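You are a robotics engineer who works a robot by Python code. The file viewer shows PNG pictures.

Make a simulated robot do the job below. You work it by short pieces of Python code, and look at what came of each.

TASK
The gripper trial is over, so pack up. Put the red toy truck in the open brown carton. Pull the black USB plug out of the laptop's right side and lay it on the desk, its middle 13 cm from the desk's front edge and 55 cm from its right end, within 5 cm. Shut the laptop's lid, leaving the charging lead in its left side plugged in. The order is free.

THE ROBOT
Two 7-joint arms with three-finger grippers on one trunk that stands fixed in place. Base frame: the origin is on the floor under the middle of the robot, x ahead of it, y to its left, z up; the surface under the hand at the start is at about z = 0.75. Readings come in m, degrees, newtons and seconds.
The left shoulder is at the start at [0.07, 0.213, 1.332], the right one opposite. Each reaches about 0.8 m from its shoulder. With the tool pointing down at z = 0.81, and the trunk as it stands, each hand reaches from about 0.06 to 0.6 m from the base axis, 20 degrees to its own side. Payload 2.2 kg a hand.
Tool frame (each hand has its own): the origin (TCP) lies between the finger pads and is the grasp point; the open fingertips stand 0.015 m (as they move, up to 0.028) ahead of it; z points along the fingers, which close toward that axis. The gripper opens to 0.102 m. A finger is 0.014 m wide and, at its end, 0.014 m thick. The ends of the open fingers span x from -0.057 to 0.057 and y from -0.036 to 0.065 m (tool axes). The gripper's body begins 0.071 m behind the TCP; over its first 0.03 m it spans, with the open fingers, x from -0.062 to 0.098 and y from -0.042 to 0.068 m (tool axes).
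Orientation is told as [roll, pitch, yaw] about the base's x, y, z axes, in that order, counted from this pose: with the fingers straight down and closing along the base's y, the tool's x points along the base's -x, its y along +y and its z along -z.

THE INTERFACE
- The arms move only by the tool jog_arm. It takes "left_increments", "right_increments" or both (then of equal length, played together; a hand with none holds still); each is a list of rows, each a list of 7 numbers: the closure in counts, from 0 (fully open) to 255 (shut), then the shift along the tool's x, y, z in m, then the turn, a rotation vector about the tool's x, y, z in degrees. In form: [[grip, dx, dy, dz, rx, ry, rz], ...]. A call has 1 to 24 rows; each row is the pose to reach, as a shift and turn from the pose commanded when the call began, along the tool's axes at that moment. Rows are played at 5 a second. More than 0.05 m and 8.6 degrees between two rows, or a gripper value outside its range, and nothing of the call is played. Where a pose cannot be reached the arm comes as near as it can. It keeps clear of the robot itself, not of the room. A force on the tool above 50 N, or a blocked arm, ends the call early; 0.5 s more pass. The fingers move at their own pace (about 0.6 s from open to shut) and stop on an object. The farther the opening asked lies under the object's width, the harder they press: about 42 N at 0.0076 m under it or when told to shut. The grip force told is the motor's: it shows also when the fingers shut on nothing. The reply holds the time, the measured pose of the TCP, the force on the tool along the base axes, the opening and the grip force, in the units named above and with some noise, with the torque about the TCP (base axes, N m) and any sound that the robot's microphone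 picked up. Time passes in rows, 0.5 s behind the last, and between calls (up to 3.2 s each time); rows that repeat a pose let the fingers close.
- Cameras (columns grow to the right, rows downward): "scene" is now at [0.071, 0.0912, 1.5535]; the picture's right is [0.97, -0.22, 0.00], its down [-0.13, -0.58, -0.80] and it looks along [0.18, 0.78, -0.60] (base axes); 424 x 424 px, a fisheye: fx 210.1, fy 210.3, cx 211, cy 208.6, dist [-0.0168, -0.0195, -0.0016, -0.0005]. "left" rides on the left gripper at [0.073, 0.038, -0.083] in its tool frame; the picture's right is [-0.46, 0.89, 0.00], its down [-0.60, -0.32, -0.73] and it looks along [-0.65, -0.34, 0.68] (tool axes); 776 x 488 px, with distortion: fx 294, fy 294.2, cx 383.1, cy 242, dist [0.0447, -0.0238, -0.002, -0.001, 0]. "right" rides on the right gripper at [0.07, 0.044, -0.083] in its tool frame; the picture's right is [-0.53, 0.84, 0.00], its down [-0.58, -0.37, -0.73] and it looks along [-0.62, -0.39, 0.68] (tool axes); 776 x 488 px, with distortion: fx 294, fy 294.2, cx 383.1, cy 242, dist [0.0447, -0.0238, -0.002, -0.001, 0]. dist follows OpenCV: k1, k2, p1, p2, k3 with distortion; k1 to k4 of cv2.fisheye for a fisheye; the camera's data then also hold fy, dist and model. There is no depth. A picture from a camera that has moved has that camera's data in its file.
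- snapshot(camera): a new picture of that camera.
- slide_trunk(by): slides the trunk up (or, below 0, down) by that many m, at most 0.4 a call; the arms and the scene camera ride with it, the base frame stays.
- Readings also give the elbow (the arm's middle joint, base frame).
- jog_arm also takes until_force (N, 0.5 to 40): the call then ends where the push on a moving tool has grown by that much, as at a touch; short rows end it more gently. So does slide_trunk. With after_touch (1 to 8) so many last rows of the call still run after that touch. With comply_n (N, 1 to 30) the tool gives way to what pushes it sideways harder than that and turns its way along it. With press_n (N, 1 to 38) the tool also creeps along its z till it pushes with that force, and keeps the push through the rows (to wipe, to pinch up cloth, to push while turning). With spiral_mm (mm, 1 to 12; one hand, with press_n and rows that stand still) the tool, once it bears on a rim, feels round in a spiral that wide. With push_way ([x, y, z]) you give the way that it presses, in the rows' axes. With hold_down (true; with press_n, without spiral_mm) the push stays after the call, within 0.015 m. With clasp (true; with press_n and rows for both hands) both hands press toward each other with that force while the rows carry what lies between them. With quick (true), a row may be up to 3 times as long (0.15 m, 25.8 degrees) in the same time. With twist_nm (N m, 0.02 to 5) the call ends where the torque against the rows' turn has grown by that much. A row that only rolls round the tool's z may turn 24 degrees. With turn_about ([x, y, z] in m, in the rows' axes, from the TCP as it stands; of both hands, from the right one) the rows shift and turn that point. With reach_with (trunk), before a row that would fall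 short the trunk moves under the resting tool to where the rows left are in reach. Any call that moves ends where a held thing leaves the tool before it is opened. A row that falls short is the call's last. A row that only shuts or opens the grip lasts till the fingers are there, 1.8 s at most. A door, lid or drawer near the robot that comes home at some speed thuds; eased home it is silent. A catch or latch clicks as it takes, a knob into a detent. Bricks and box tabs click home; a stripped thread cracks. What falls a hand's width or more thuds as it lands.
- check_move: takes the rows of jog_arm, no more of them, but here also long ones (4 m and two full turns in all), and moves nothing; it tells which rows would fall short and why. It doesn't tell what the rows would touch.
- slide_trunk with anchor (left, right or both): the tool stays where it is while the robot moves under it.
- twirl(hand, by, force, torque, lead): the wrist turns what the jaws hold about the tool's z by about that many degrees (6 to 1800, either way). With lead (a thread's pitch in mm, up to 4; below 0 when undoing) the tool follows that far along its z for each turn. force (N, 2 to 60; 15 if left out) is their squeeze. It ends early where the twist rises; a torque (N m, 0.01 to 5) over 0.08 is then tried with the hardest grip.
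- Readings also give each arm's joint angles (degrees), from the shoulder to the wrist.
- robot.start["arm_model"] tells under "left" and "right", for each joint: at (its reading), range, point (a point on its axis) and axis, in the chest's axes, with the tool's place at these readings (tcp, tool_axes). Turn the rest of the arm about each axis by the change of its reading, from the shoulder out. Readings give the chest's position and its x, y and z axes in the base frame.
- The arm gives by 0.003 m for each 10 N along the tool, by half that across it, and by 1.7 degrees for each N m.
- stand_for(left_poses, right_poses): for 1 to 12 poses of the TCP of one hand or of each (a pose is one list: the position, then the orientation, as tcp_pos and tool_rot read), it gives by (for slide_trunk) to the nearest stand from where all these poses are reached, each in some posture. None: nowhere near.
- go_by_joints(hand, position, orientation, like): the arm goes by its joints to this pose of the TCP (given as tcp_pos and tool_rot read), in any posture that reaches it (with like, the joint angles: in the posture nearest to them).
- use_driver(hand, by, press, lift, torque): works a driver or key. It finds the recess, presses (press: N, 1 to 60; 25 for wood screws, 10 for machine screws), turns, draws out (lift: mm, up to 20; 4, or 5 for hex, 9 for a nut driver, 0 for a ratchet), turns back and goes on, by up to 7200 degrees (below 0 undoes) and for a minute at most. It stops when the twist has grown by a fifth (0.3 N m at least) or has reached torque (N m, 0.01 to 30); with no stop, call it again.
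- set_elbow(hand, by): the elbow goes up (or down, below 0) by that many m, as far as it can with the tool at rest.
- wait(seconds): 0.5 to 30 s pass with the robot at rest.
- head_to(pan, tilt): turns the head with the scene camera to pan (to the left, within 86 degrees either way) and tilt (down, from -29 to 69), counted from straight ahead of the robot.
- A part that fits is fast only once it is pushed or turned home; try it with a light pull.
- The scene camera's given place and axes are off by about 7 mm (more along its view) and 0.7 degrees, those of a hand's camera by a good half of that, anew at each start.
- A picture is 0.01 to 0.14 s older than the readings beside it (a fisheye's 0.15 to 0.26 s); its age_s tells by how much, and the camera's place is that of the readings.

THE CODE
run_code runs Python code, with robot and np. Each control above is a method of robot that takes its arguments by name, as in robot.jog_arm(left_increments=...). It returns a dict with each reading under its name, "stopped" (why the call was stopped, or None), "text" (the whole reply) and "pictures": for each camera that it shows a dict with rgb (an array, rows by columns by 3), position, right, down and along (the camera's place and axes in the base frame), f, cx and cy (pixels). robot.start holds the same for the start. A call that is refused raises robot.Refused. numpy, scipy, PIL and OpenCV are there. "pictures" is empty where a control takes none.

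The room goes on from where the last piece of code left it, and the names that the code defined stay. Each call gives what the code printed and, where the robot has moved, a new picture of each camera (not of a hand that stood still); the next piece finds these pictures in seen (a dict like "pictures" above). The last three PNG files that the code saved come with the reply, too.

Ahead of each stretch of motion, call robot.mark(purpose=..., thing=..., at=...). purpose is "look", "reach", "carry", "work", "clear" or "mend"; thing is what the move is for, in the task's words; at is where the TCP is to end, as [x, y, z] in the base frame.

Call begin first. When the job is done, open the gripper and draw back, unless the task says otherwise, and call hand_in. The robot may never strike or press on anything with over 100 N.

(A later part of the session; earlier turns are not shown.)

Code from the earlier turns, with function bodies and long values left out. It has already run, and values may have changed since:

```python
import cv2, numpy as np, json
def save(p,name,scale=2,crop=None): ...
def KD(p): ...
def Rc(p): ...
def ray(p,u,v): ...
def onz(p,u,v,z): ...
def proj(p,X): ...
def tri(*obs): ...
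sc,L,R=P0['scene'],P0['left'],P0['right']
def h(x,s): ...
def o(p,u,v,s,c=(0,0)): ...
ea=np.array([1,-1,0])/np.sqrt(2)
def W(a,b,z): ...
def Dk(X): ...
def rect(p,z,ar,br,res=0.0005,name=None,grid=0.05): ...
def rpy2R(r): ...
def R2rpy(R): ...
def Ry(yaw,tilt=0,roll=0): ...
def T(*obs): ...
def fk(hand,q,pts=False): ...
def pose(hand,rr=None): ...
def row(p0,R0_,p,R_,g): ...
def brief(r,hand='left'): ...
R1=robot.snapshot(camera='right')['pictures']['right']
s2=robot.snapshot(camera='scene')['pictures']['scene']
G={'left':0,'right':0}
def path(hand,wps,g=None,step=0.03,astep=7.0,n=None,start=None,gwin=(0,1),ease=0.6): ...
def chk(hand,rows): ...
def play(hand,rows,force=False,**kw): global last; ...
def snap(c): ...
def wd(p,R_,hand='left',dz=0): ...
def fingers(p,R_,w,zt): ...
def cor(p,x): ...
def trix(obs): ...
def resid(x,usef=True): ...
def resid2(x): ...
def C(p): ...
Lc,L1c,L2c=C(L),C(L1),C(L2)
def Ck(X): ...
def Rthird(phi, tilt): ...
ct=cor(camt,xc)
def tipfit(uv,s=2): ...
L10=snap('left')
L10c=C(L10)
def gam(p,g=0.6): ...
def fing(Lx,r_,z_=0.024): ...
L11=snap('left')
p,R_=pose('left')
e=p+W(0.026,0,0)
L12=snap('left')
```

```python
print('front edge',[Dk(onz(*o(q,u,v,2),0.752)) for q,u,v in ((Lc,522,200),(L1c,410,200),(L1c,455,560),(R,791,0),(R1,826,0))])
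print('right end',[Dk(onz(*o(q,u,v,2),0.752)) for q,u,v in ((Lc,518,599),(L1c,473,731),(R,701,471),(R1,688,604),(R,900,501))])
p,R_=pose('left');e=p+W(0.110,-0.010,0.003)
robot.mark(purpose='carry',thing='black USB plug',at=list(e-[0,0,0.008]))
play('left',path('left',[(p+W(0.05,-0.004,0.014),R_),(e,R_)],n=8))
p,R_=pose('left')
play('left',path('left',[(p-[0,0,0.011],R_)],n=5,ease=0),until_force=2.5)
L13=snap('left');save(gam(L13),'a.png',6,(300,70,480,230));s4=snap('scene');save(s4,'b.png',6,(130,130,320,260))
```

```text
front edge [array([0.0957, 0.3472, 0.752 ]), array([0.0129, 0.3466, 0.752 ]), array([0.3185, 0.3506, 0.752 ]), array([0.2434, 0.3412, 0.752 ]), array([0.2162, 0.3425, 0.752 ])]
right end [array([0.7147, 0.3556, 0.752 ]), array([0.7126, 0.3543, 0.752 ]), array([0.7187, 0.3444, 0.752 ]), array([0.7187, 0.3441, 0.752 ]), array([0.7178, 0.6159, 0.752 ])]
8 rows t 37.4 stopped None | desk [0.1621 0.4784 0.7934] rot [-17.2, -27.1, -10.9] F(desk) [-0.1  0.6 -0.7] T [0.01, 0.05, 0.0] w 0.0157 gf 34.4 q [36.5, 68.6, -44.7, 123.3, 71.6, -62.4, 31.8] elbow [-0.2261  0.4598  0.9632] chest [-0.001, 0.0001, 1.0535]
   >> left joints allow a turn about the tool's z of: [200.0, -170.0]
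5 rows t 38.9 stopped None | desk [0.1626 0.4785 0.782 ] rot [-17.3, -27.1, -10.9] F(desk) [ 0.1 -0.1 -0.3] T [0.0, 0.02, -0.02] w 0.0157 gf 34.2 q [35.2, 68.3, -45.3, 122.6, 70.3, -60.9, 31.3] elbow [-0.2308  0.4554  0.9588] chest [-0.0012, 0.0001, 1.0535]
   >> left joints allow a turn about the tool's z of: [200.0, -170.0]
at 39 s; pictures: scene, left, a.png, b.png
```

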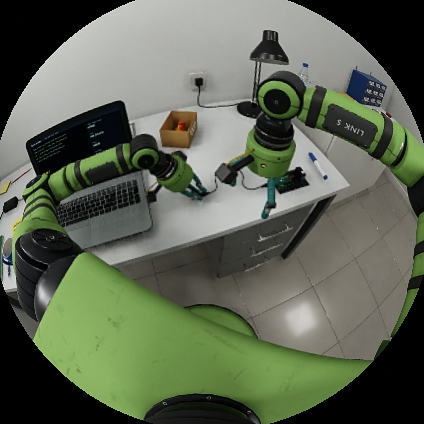

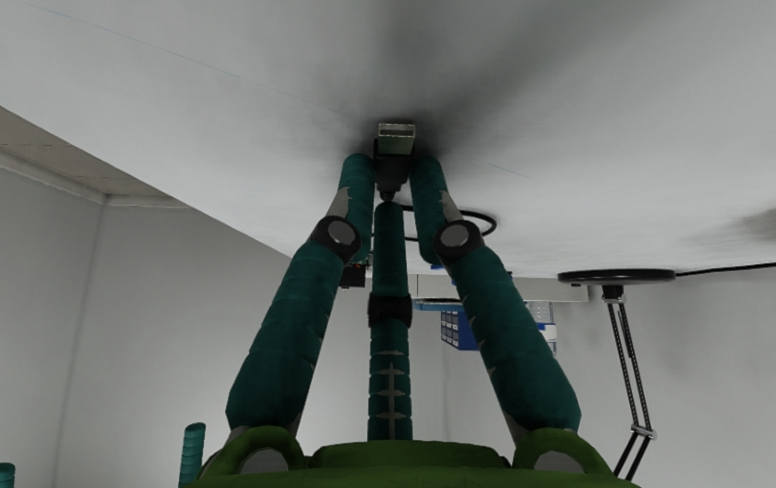

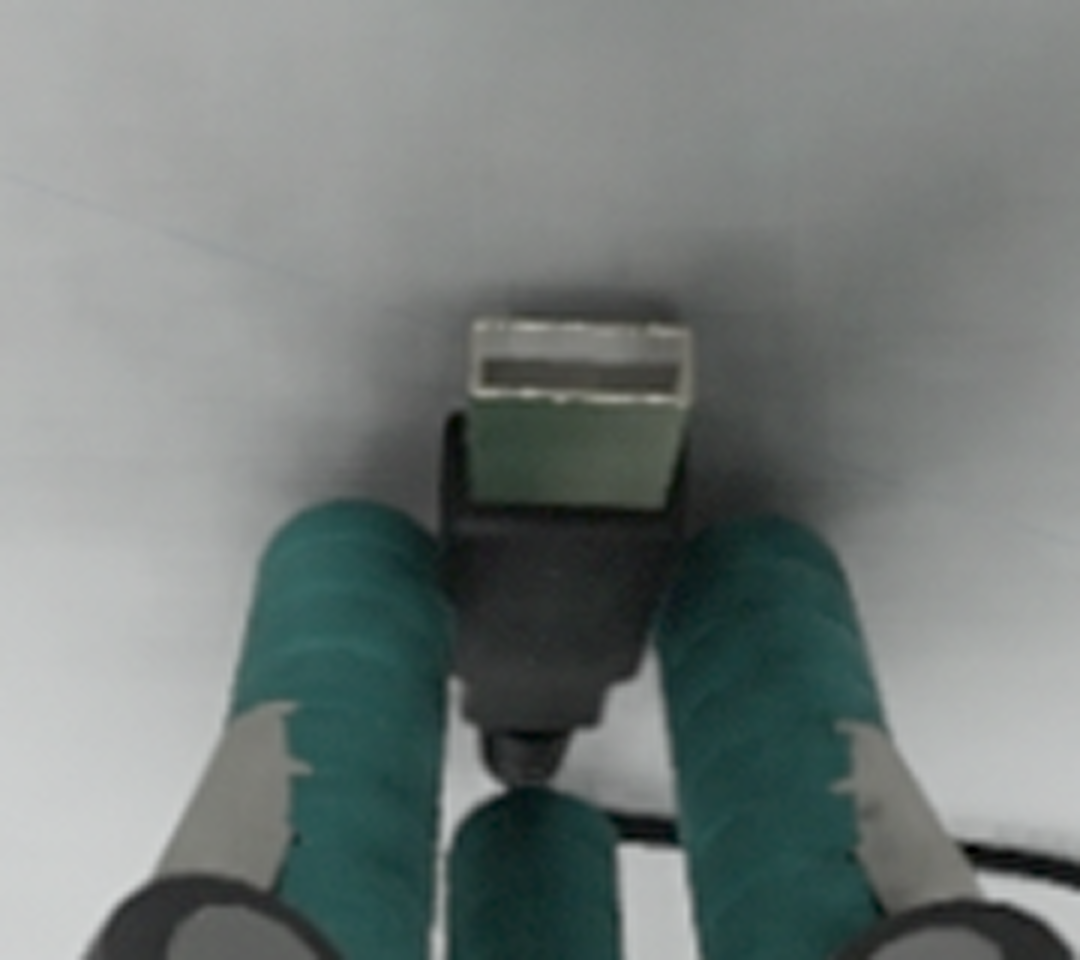

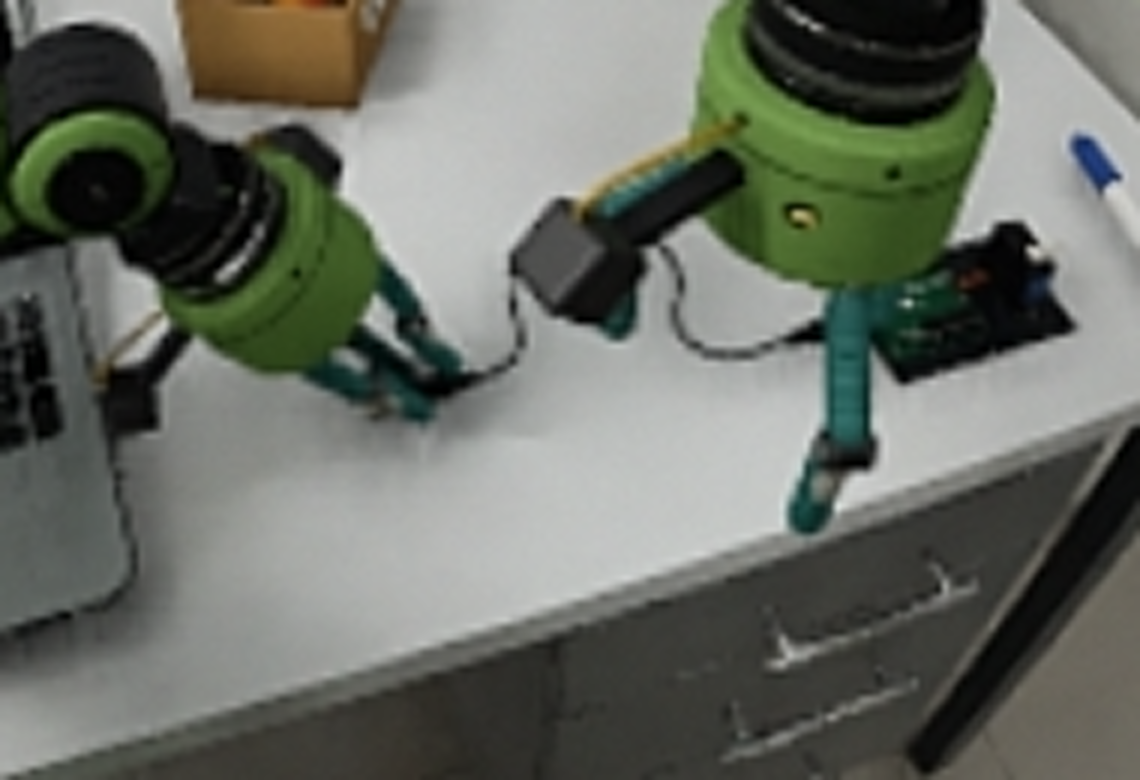

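```python
p,R_=pose('left')
robot.mark(purpose='carry',thing='black USB plug',at=list(p-[0,0,0.003]))
play('left',path('left',[(p-[0,0,0.004],R_)],n=4,ease=0),until_force=2)
p,R_=pose('left');e=p+W(-0.01,0,0.06)
robot.mark(purpose='clear',thing='black USB plug',at=list(e))
rows=[row(p,R_,p+[0,0,0.0005],R_,205),row(p,R_,p+[0,0,0.002],R_,180),row(p,R_,p+[0,0,0.004],R_,175)]
play('left',rows)
p,R_=pose('left')
play('left',path('left',[(e,Rthird(210,22))],n=4))
L14=snap('left');rect(C(L14),0.755,(0.05,0.45),(0.3,0.65),0.0004,'a.png',0.02);
```

```text
4 rows t 40.2 stopped stopped in row 4 (left hand): the force on the tool changed by as much as was asked; the commanded pose now lies on the row's line, as far along as the tool got | desk [0.1625 0.4783 0.7819] rot [-17.3, -27.1, -10.9] F(desk) [1.3 0.5 0.8] T [0.02, 0.02, -0.02] w 0.0157 gf 34.3 q [35.1, 68.3, -45.3, 122.6, 70.3, -60.9, 31.4] elbow [-0.2308  0.4554  0.9588] chest [-0.0012, 0.0001, 1.0534]
   >> left joints allow a turn about the tool's z of: [200.0, -170.0]
   >> stopped in row 4 (left hand): the force on the tool changed by as much as was asked; the commanded pose now lies on the row's line, as far along as the tool got
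3 rows t 41.5 stopped None | desk [0.1611 0.4779 0.7848] rot [-17.2, -27.1, -10.9] F(desk) [-0.8  0.2  0.2] T [0.0, 0.04, -0.01] w 0.0305 gf 0.1 q [35.4, 68.6, -45.1, 123.1, 70.6, -61.4, 31.6] elbow [-0.2302  0.4588  0.9628] chest [-0.0012, 0.0001, 1.0535]
   >> left joints allow a turn about the tool's z of: [200.0, -170.0]
4 rows t 42.8 stopped None | desk [0.1539 0.478  0.8436] rot [-11.4, -19.1, -13.1] F(desk) [ 0.6  0.4 -0.1] T [-0.05, 0.02, 0.0] w 0.0305 gf 0.1 q [48.9, 63.9, -43.8, 122.9, 77.8, -83.7, 35.3] elbow [-0.1951  0.4762  0.9707] chest [-0.0012, 0.0001, 1.0535]
   >> left joints allow a turn about the tool's z of: [210.0, -150.0]
at 43 s; pictures: scene, left, a.png
```

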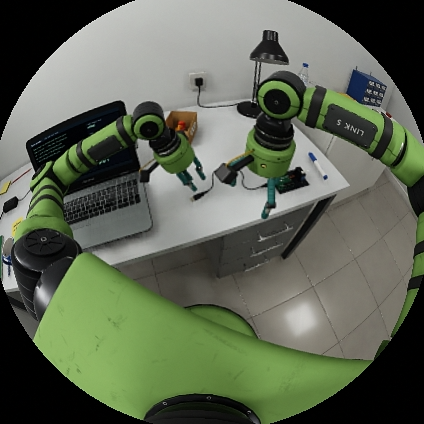

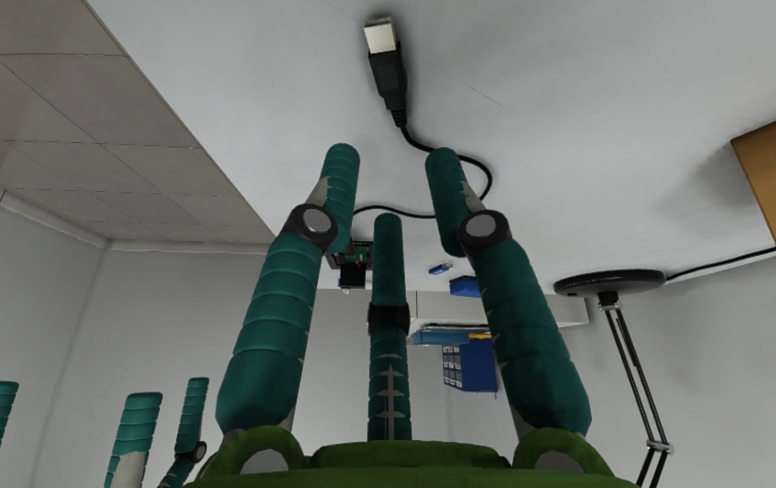

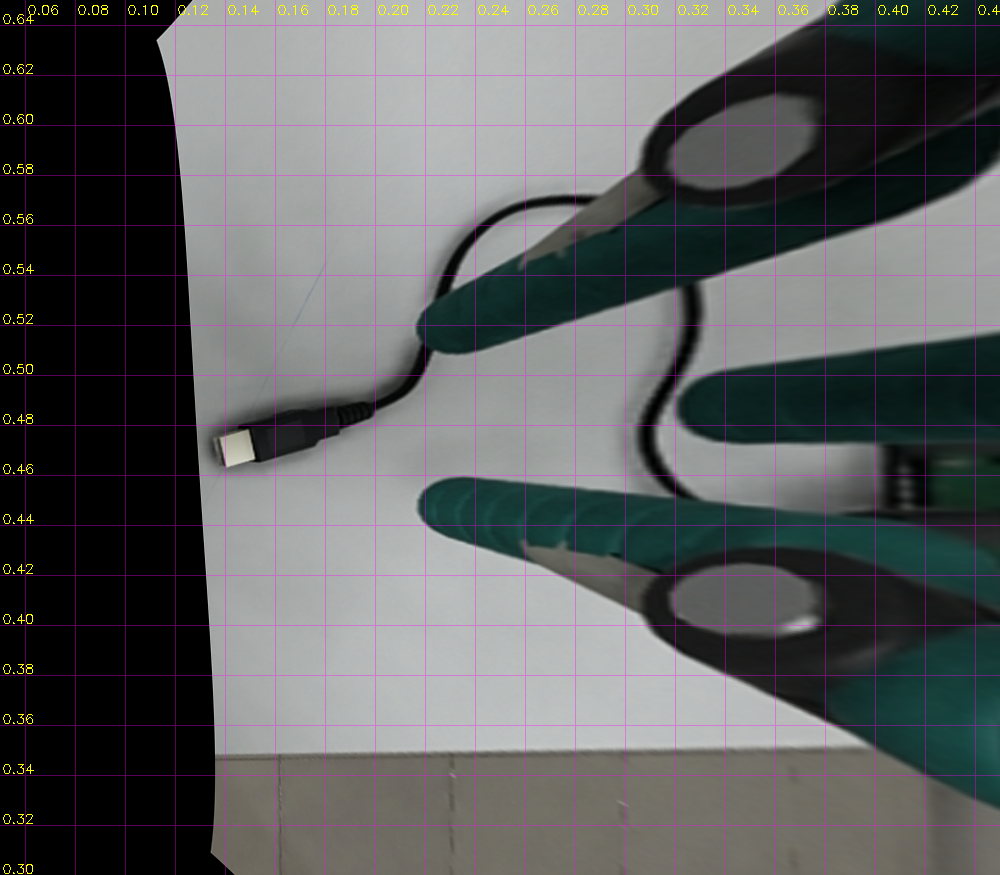

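```python
def ona(p,u,v,a):
    o_,d=ray(p,u,v);return Dk(o_+d*(a-o_@ea)/(d@ea))
print('side',[ona(*o(Lc,u,v,2),0.013) for u,v in ((912,230),(1000,333),(1080,428))],[ona(*o(L1c,u,v,2),0.013) for u,v in ((972,385),(1185,675),(1335,843))])
def line_a(*obs):
    A=[];b=[]
    for p,u,v in obs:
        o_,d=ray(p,u,v);o_=Dk(o_)[1:];d=Dk(d)[1:];n=np.array([-d[1],d[0]]);n/=np.linalg.norm(n);A.append(n);b.append(n@o_)
    x=np.linalg.lstsq(np.array(A),np.array(b),rcond=None)[0];return x,(np.array(A)@x-b).round(4)
print('top',line_a(o(Lc,1130,429,2),o(Lc,1400,165,2),o(L1c,1400,854,2),o(L1c,1551,810,2)))
print('screen foot',Dk(onz(*o(L1c,960,378,2),0.773)),Dk(onz(*o(L1c,1212,0,2),0.773)))
s5=snap('scene');save(s5,'a.png',5,(0,60,220,280))
print('left side',[Dk(onz(*o(s2,u,v,3),0.772)) for u,v in ((177,640),(175,690),(440,556),(472,715))])
```

```text
side [array([0.013 , 0.6507, 0.77  ]), array([0.013 , 0.6923, 0.8993]), array([0.013 , 0.7185, 0.9873])] [array([0.013 , 0.6516, 0.773 ]), array([0.013 , 0.7011, 0.9431]), array([0.013 , 0.7322, 1.001 ])]
top (array([0.7225, 1.0101]), array([-0.0001,  0.0001,  0.0002, -0.0002]))
screen foot [0.0107 0.6422 0.773 ] [-0.1643  0.6384  0.773 ]
left side [array([-0.3789,  0.6565,  0.772 ]), array([-0.3742,  0.5757,  0.772 ]), array([0.008 , 0.6501, 0.772 ]), array([0.0038, 0.4254, 0.772 ])]
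at 43 s; pictures: a.png
```

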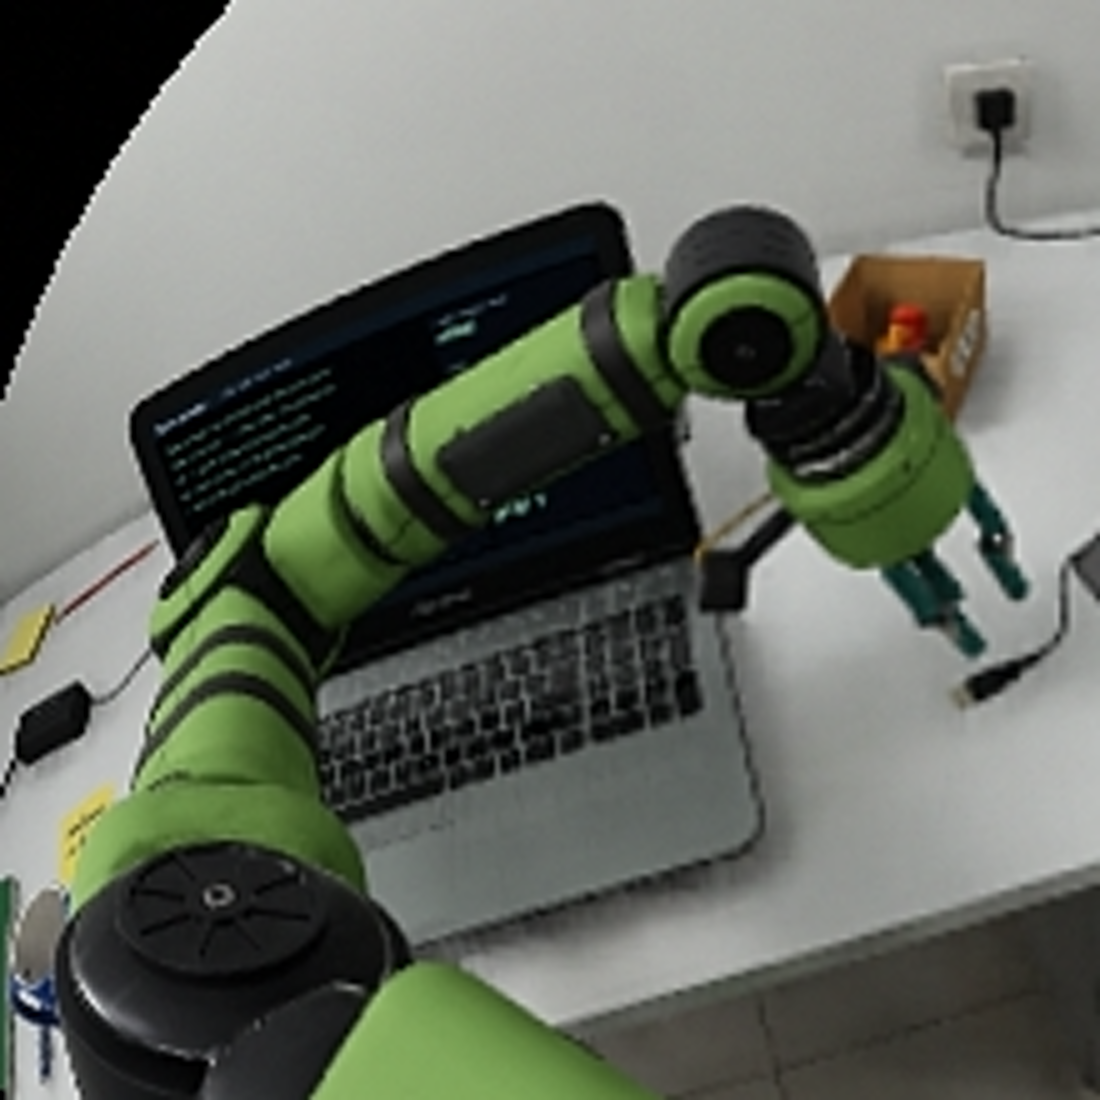

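```python
Rl=Ry(-45);al=-0.16
def lidtcp(b,z): return W(al,b+0.012,z+0.024)
robot.mark(purpose='reach',thing="laptop's lid",at=list(lidtcp(0.75,0.985)))
last=robot.slide_trunk(by=0.24);brief(last)
rows=path('left',[(W(-0.04,0.63,1.088),Ry(-33,8)),(W(al+0.01,0.75,1.072),Rl),(lidtcp(0.752,1.02),Rl),(lidtcp(0.75,0.986),Rl)])
play('left',rows)
L15=snap('left');save(gam(L15,0.7),'a.png',2);s6=snap('scene');save(s6,'b.png',5,(0,60,220,280))
```

```text
t 46.3 stopped None | desk [0.154  0.4762 1.0827] rot [-11.4, -19.1, -13.1] F(desk) [-0.6  0.1 -0.2] T [-0.02, -0.01, 0.01] w 0.0305 gf 0.0 q [49.2, 64.2, -44.2, 123.1, 78.0, -83.4, 35.4] elbow [-0.1942  0.4779  1.2122] chest [0.0007, 0.0001, 1.2935]
20 rows t 50.8 stopped None | desk [-0.1615  0.7637  1.011 ] rot [-0.2, -0.1, -44.9] F(desk) [-1.  -0.6 -0.8] T [0.01, -0.03, 0.01] w 0.0305 gf 0.0 q [59.4, 63.2, -41.1, 34.0, 65.3, -90.5, -80.0] elbow [-0.1849  0.4842  1.2329] chest [0.0006, 0.0001, 1.2936]
   >> left joints allow a turn about the tool's z of: [90.0, -250.0]
at 51 s; pictures: scene, right, left, a.png, b.png
```

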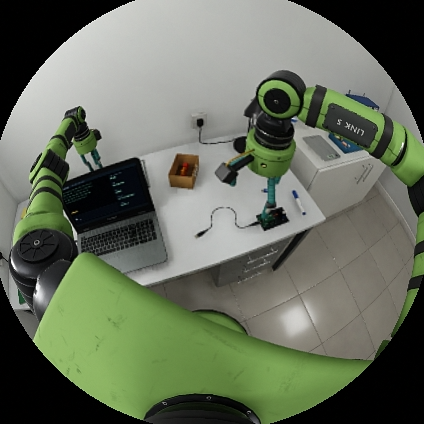

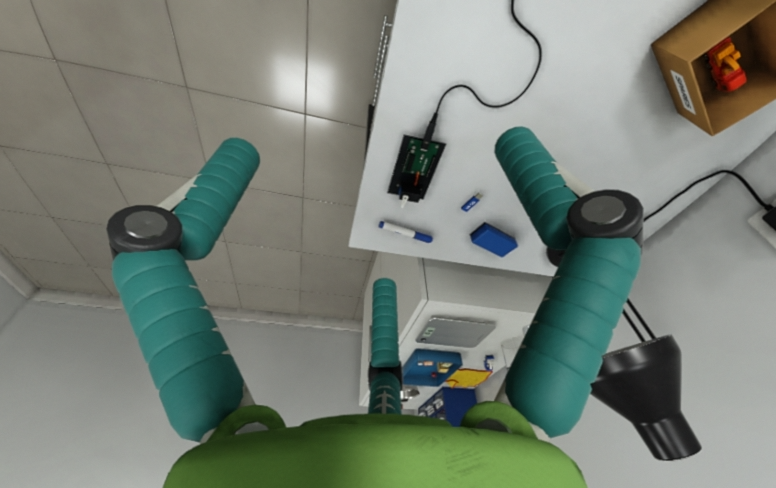

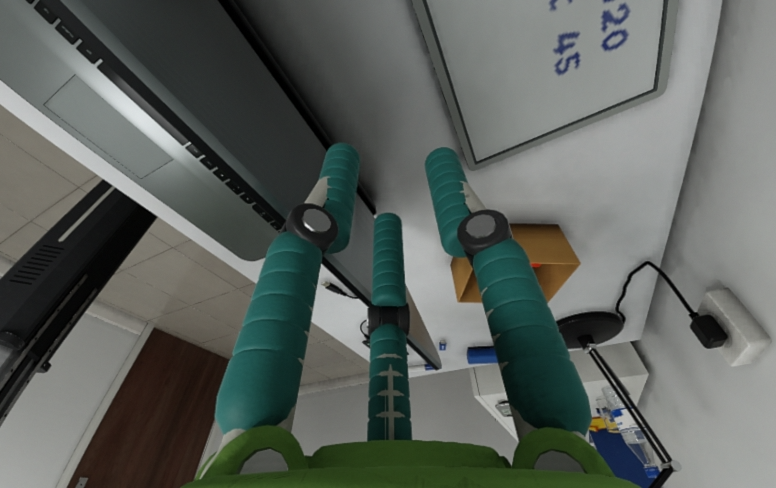

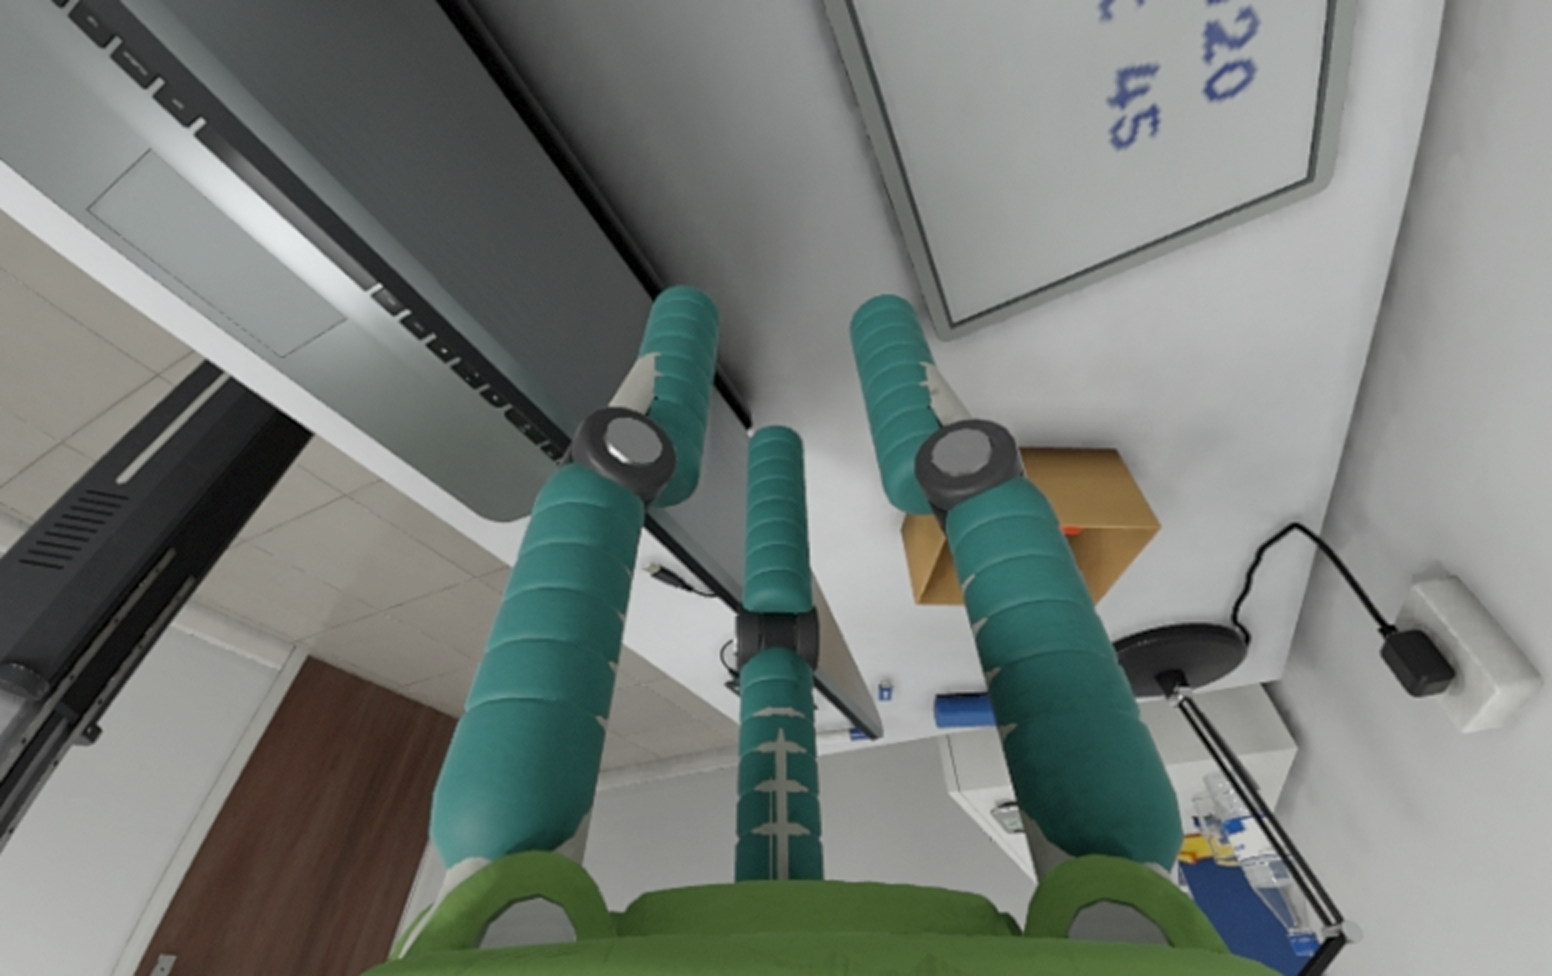

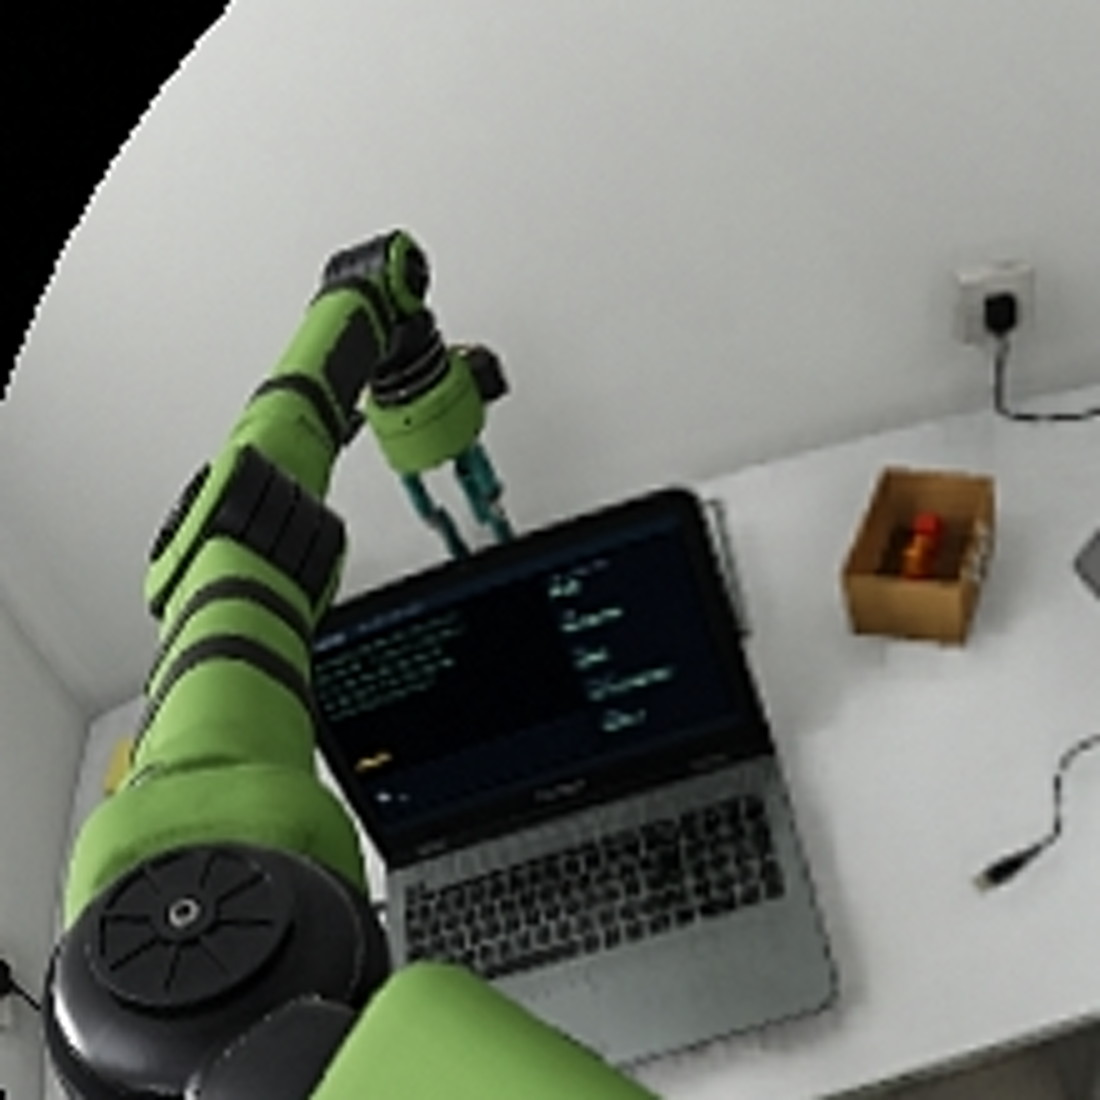

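```python
H=np.array([0.652,0.775])
def arc(th,rho=0.222,o_=0.014):
    t=np.radians(th);q=H+rho*np.array([-np.cos(t),np.sin(t)])+o_*np.array([np.sin(t),np.cos(t)]);return lidtcp(*q)
p,R_=pose('left')
ths=np.r_[107.5,105,102,98.5,np.linspace(94.5,31.5,15),27.5,25]
pts=[lidtcp(0.741,0.986)]+[arc(t,0.222+0.005*np.clip((t-90)/17,0,1)) for t in ths]
robot.mark(purpose='work',thing="laptop's lid",at=list(arc(0)))
play('left',[row(p,R_,q,Rl,G['left']) for q in pts])
L16=snap('left');save(gam(L16,0.7),'a.png',2);s7=snap('scene');save(s7,'b.png',5,(0,90,220,310))
```

```text
22 rows t 55.8 stopped None | desk [-0.1591  0.4682  0.9052] rot [0.2, 0.1, -44.9] F(desk) [-0.1 -0.5  0.1] T [0.01, 0.03, -0.01] w 0.0305 gf 0.0 q [18.4, 104.0, -72.1, 123.8, 67.1, -39.2, -11.3] elbow [-0.3152  0.4104  1.3419] chest [-0.0002, 0.0003, 1.2937]
   >> left joints allow a turn about the tool's z of: [320.0, -180.0]
at 56 s; pictures: scene, left, a.png, b.png
```

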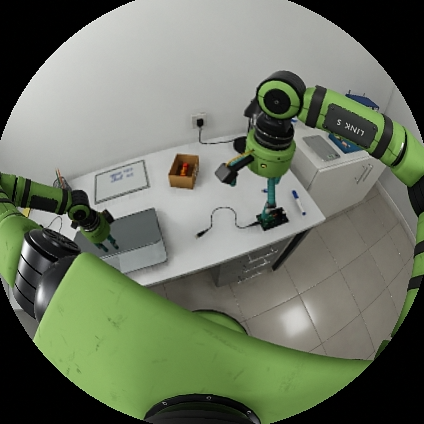

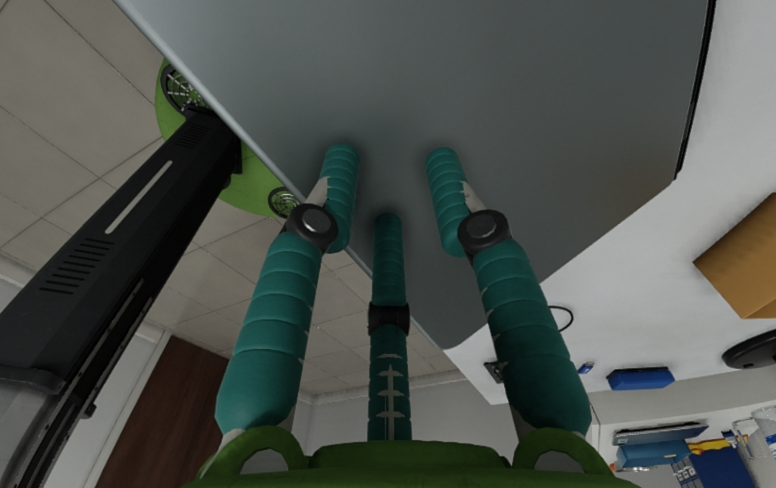

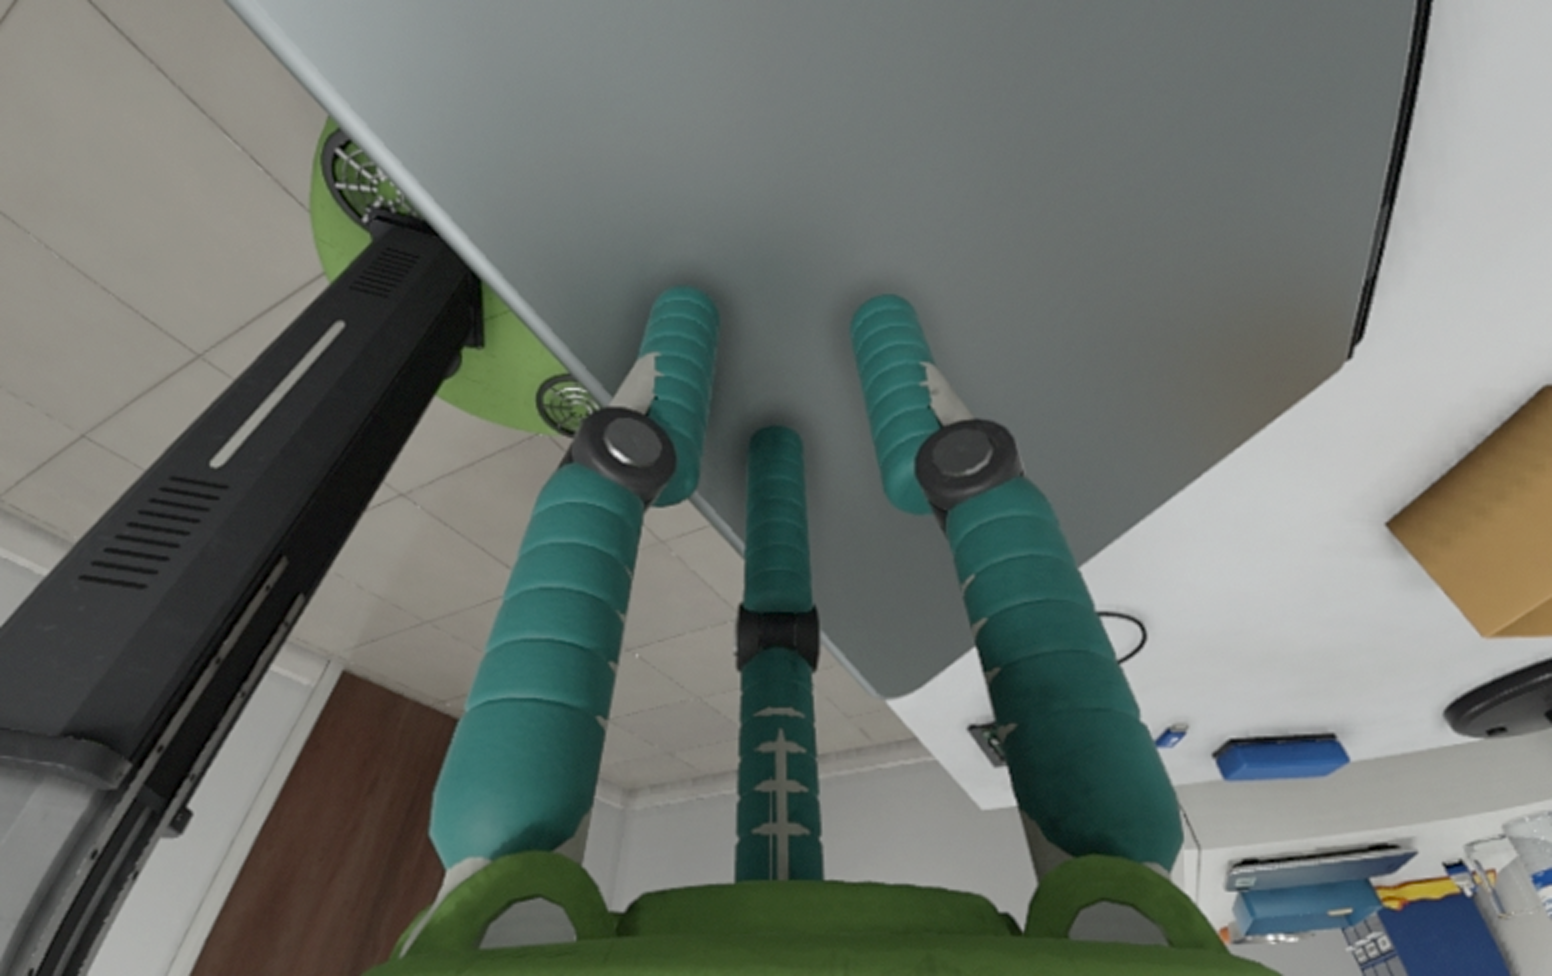

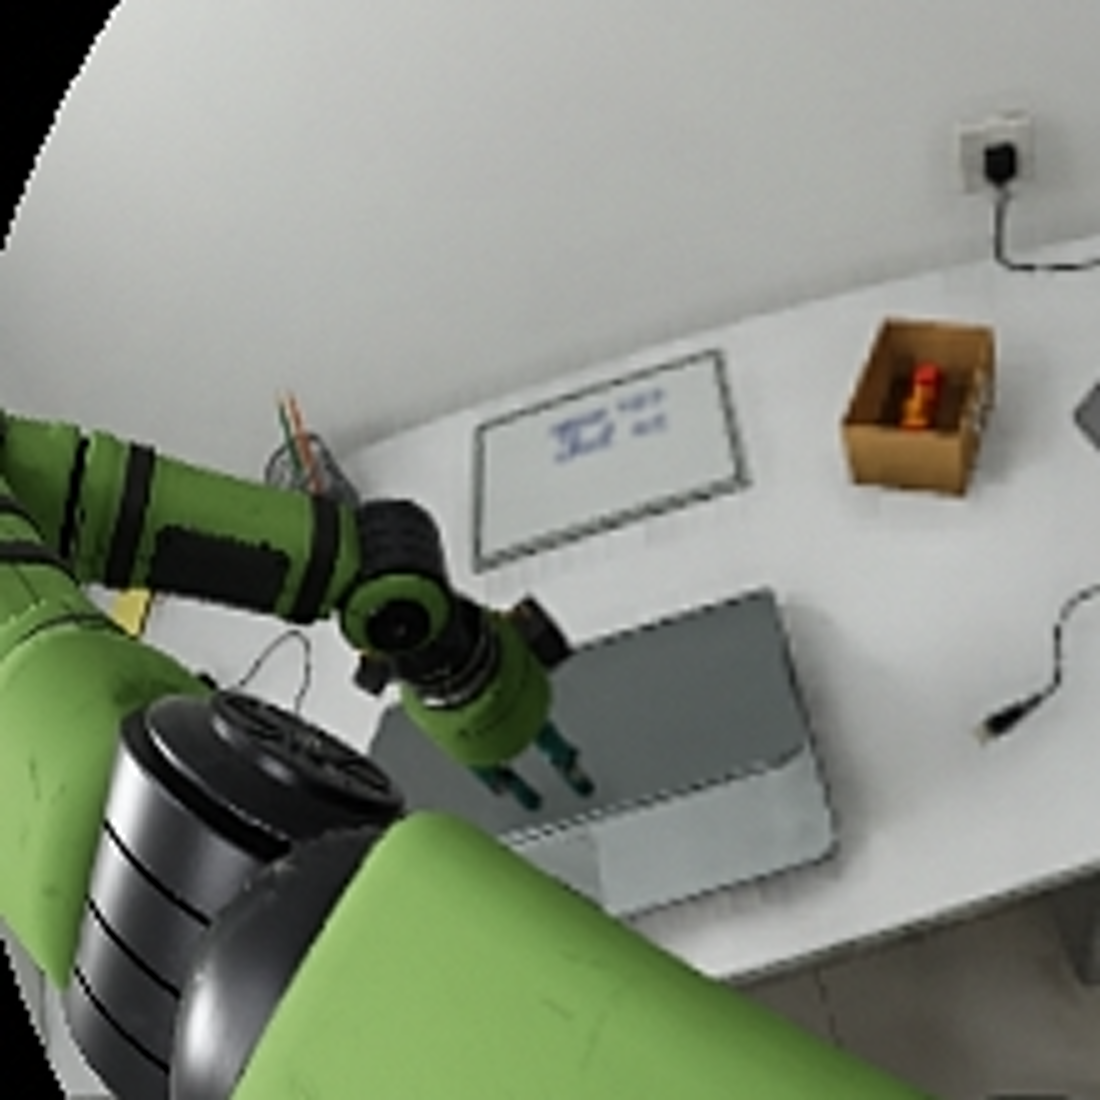

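```python
p,R_=pose('left')
ths=np.r_[np.linspace(23.7,3,17),2,1.2,0.5,-0.2,-0.9,-1.5,-2.1]
robot.mark(purpose='work',thing="laptop's lid",at=list(arc(0)))
play('left',[row(p,R_,arc(t),Rl,G['left']) for t in ths],until_force=7)
L17=snap('left');save(gam(L17,0.7),'a.png',2);s8=snap('scene');save(s8,'b.png',5,(0,90,220,310))
```

```text
24 rows t 61.4 stopped stopped in row 24 (left hand): the force on the tool changed by as much as was asked; the commanded pose now lies on the row's line, as far along as the tool got | desk [-0.1607  0.4414  0.8056] rot [-0.2, 0.1, -45.0] F(desk) [-0.2 -0.5 -0.4] T [-0.02, 0.03, -0.03] w 0.0305 gf 0.1 q [13.5, 88.2, -77.8, 112.5, 49.5, -35.1, 0.8] elbow [-0.3021  0.4224  1.2591] chest [-0.0003, 0.0003, 1.2936]
   >> left joints allow a turn about the tool's z of: [170.0, -170.0]
   >> stopped in row 24 (left hand): the force on the tool changed by as much as was asked; the commanded pose now lies on the row's line, as far along as the tool got
at 61 s; pictures: scene, left, a.png, b.png
```

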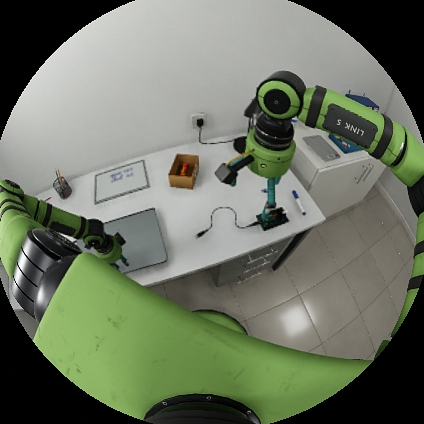

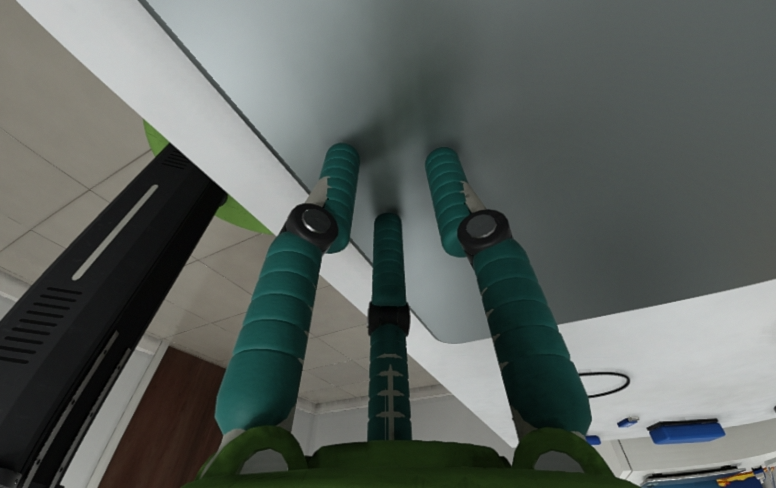

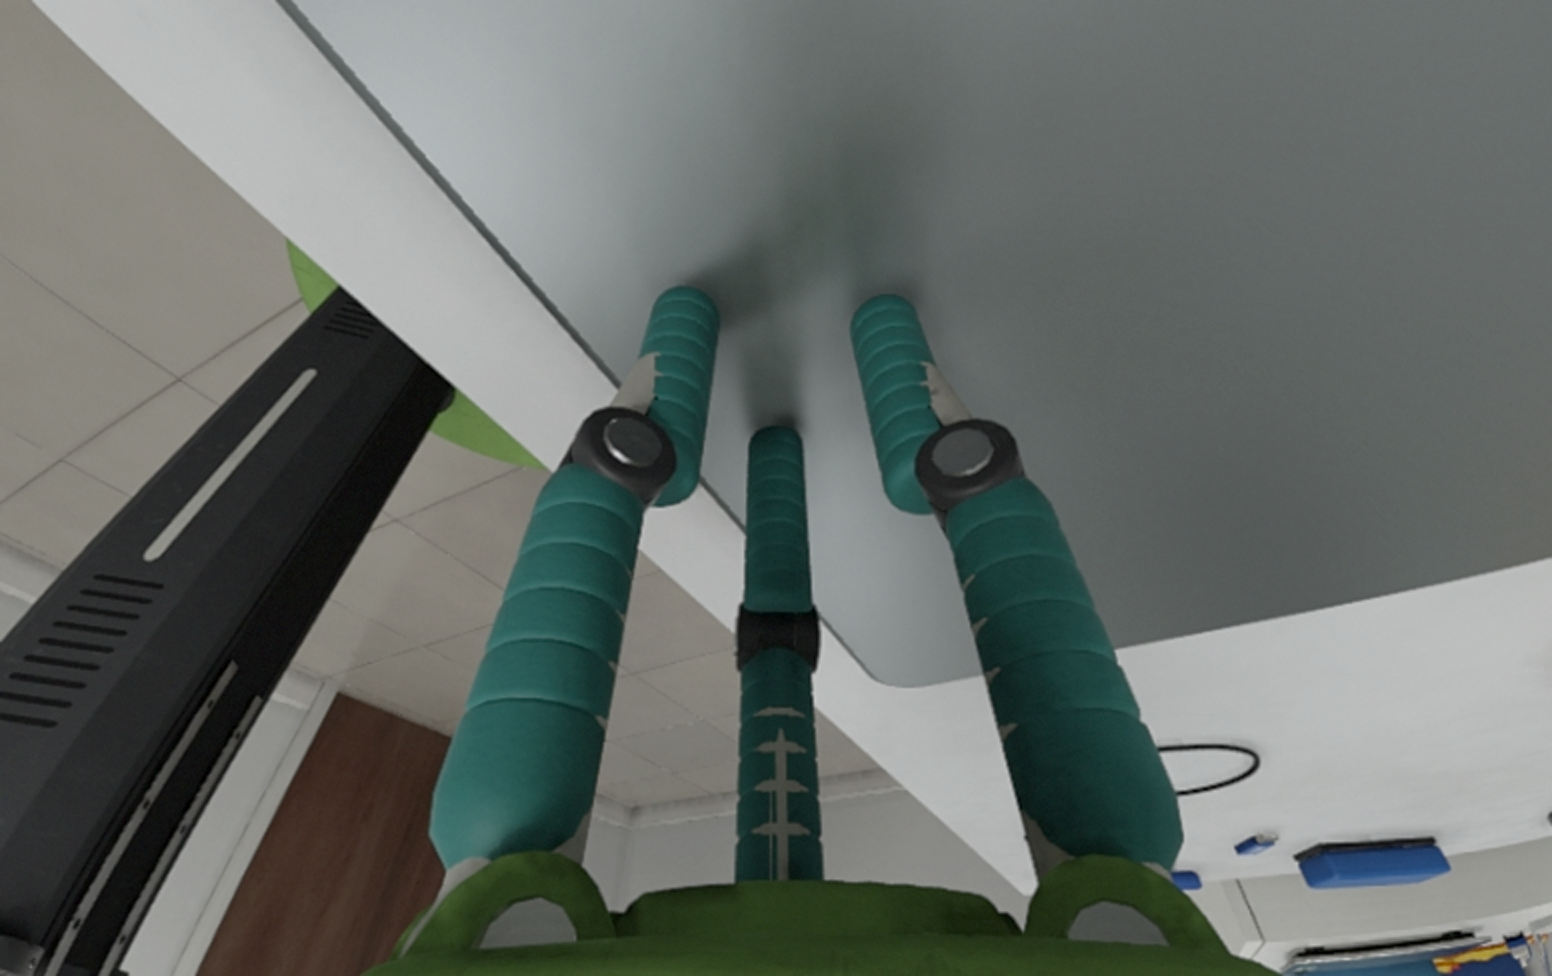

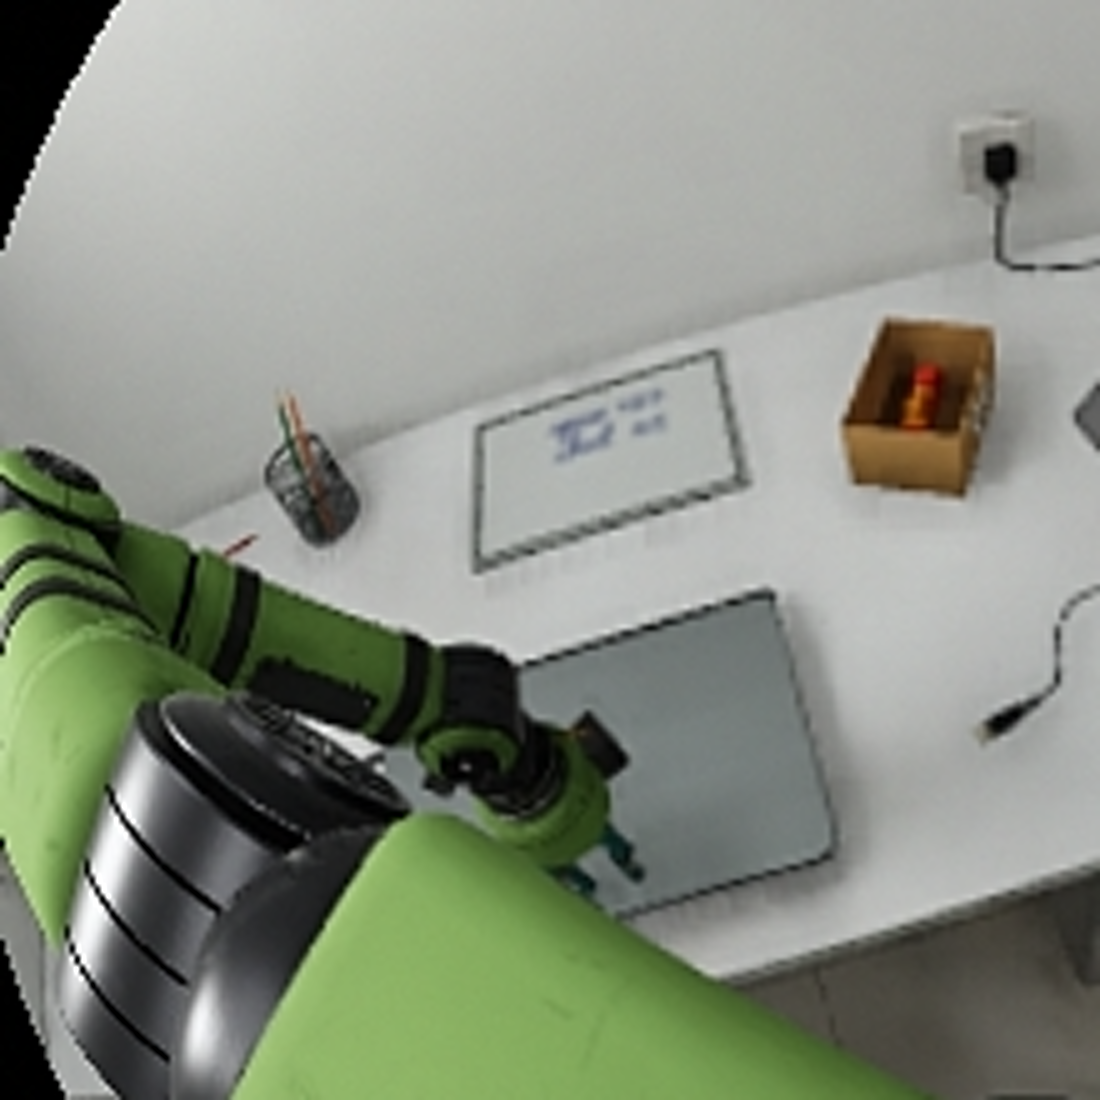

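```python
p,R_=pose('left');e=W(-0.11,0.49,1.07)
robot.mark(purpose='clear',thing="laptop's lid",at=list(e))
play('left',path('left',[(p+[0,0,0.04],Rl),(e,Rl)],g=0,gwin=(0.25,0.8),step=0.035))
L18=snap('left');s9=snap('scene');save(s9,'a.png',6,(20,140,250,300));save(s9,'b.png',14,(35,205,105,265))
rect(C(L18),0.755,(-0.2,0.8),(0.25,0.95),0.0008,'c.png',0.05);
```

```text
10 rows t 63.8 stopped None | desk [-0.1105  0.4875  1.0746] rot [0.3, 0.1, -45.3] F(desk) [0.8 0.8 0.2] T [0.0, 0.02, -0.03] w 0.0997 gf 0.0 q [25.3, 120.6, -46.3, 132.4, 100.4, -59.5, -24.3] elbow [-0.3243  0.3633  1.4205] chest [-0.0001, 0.0001, 1.2928]
   >> left joints allow a turn about the tool's z of: [150.0, -220.0]
at 64 s; pictures: scene, left, a.png, b.png, c.png
```

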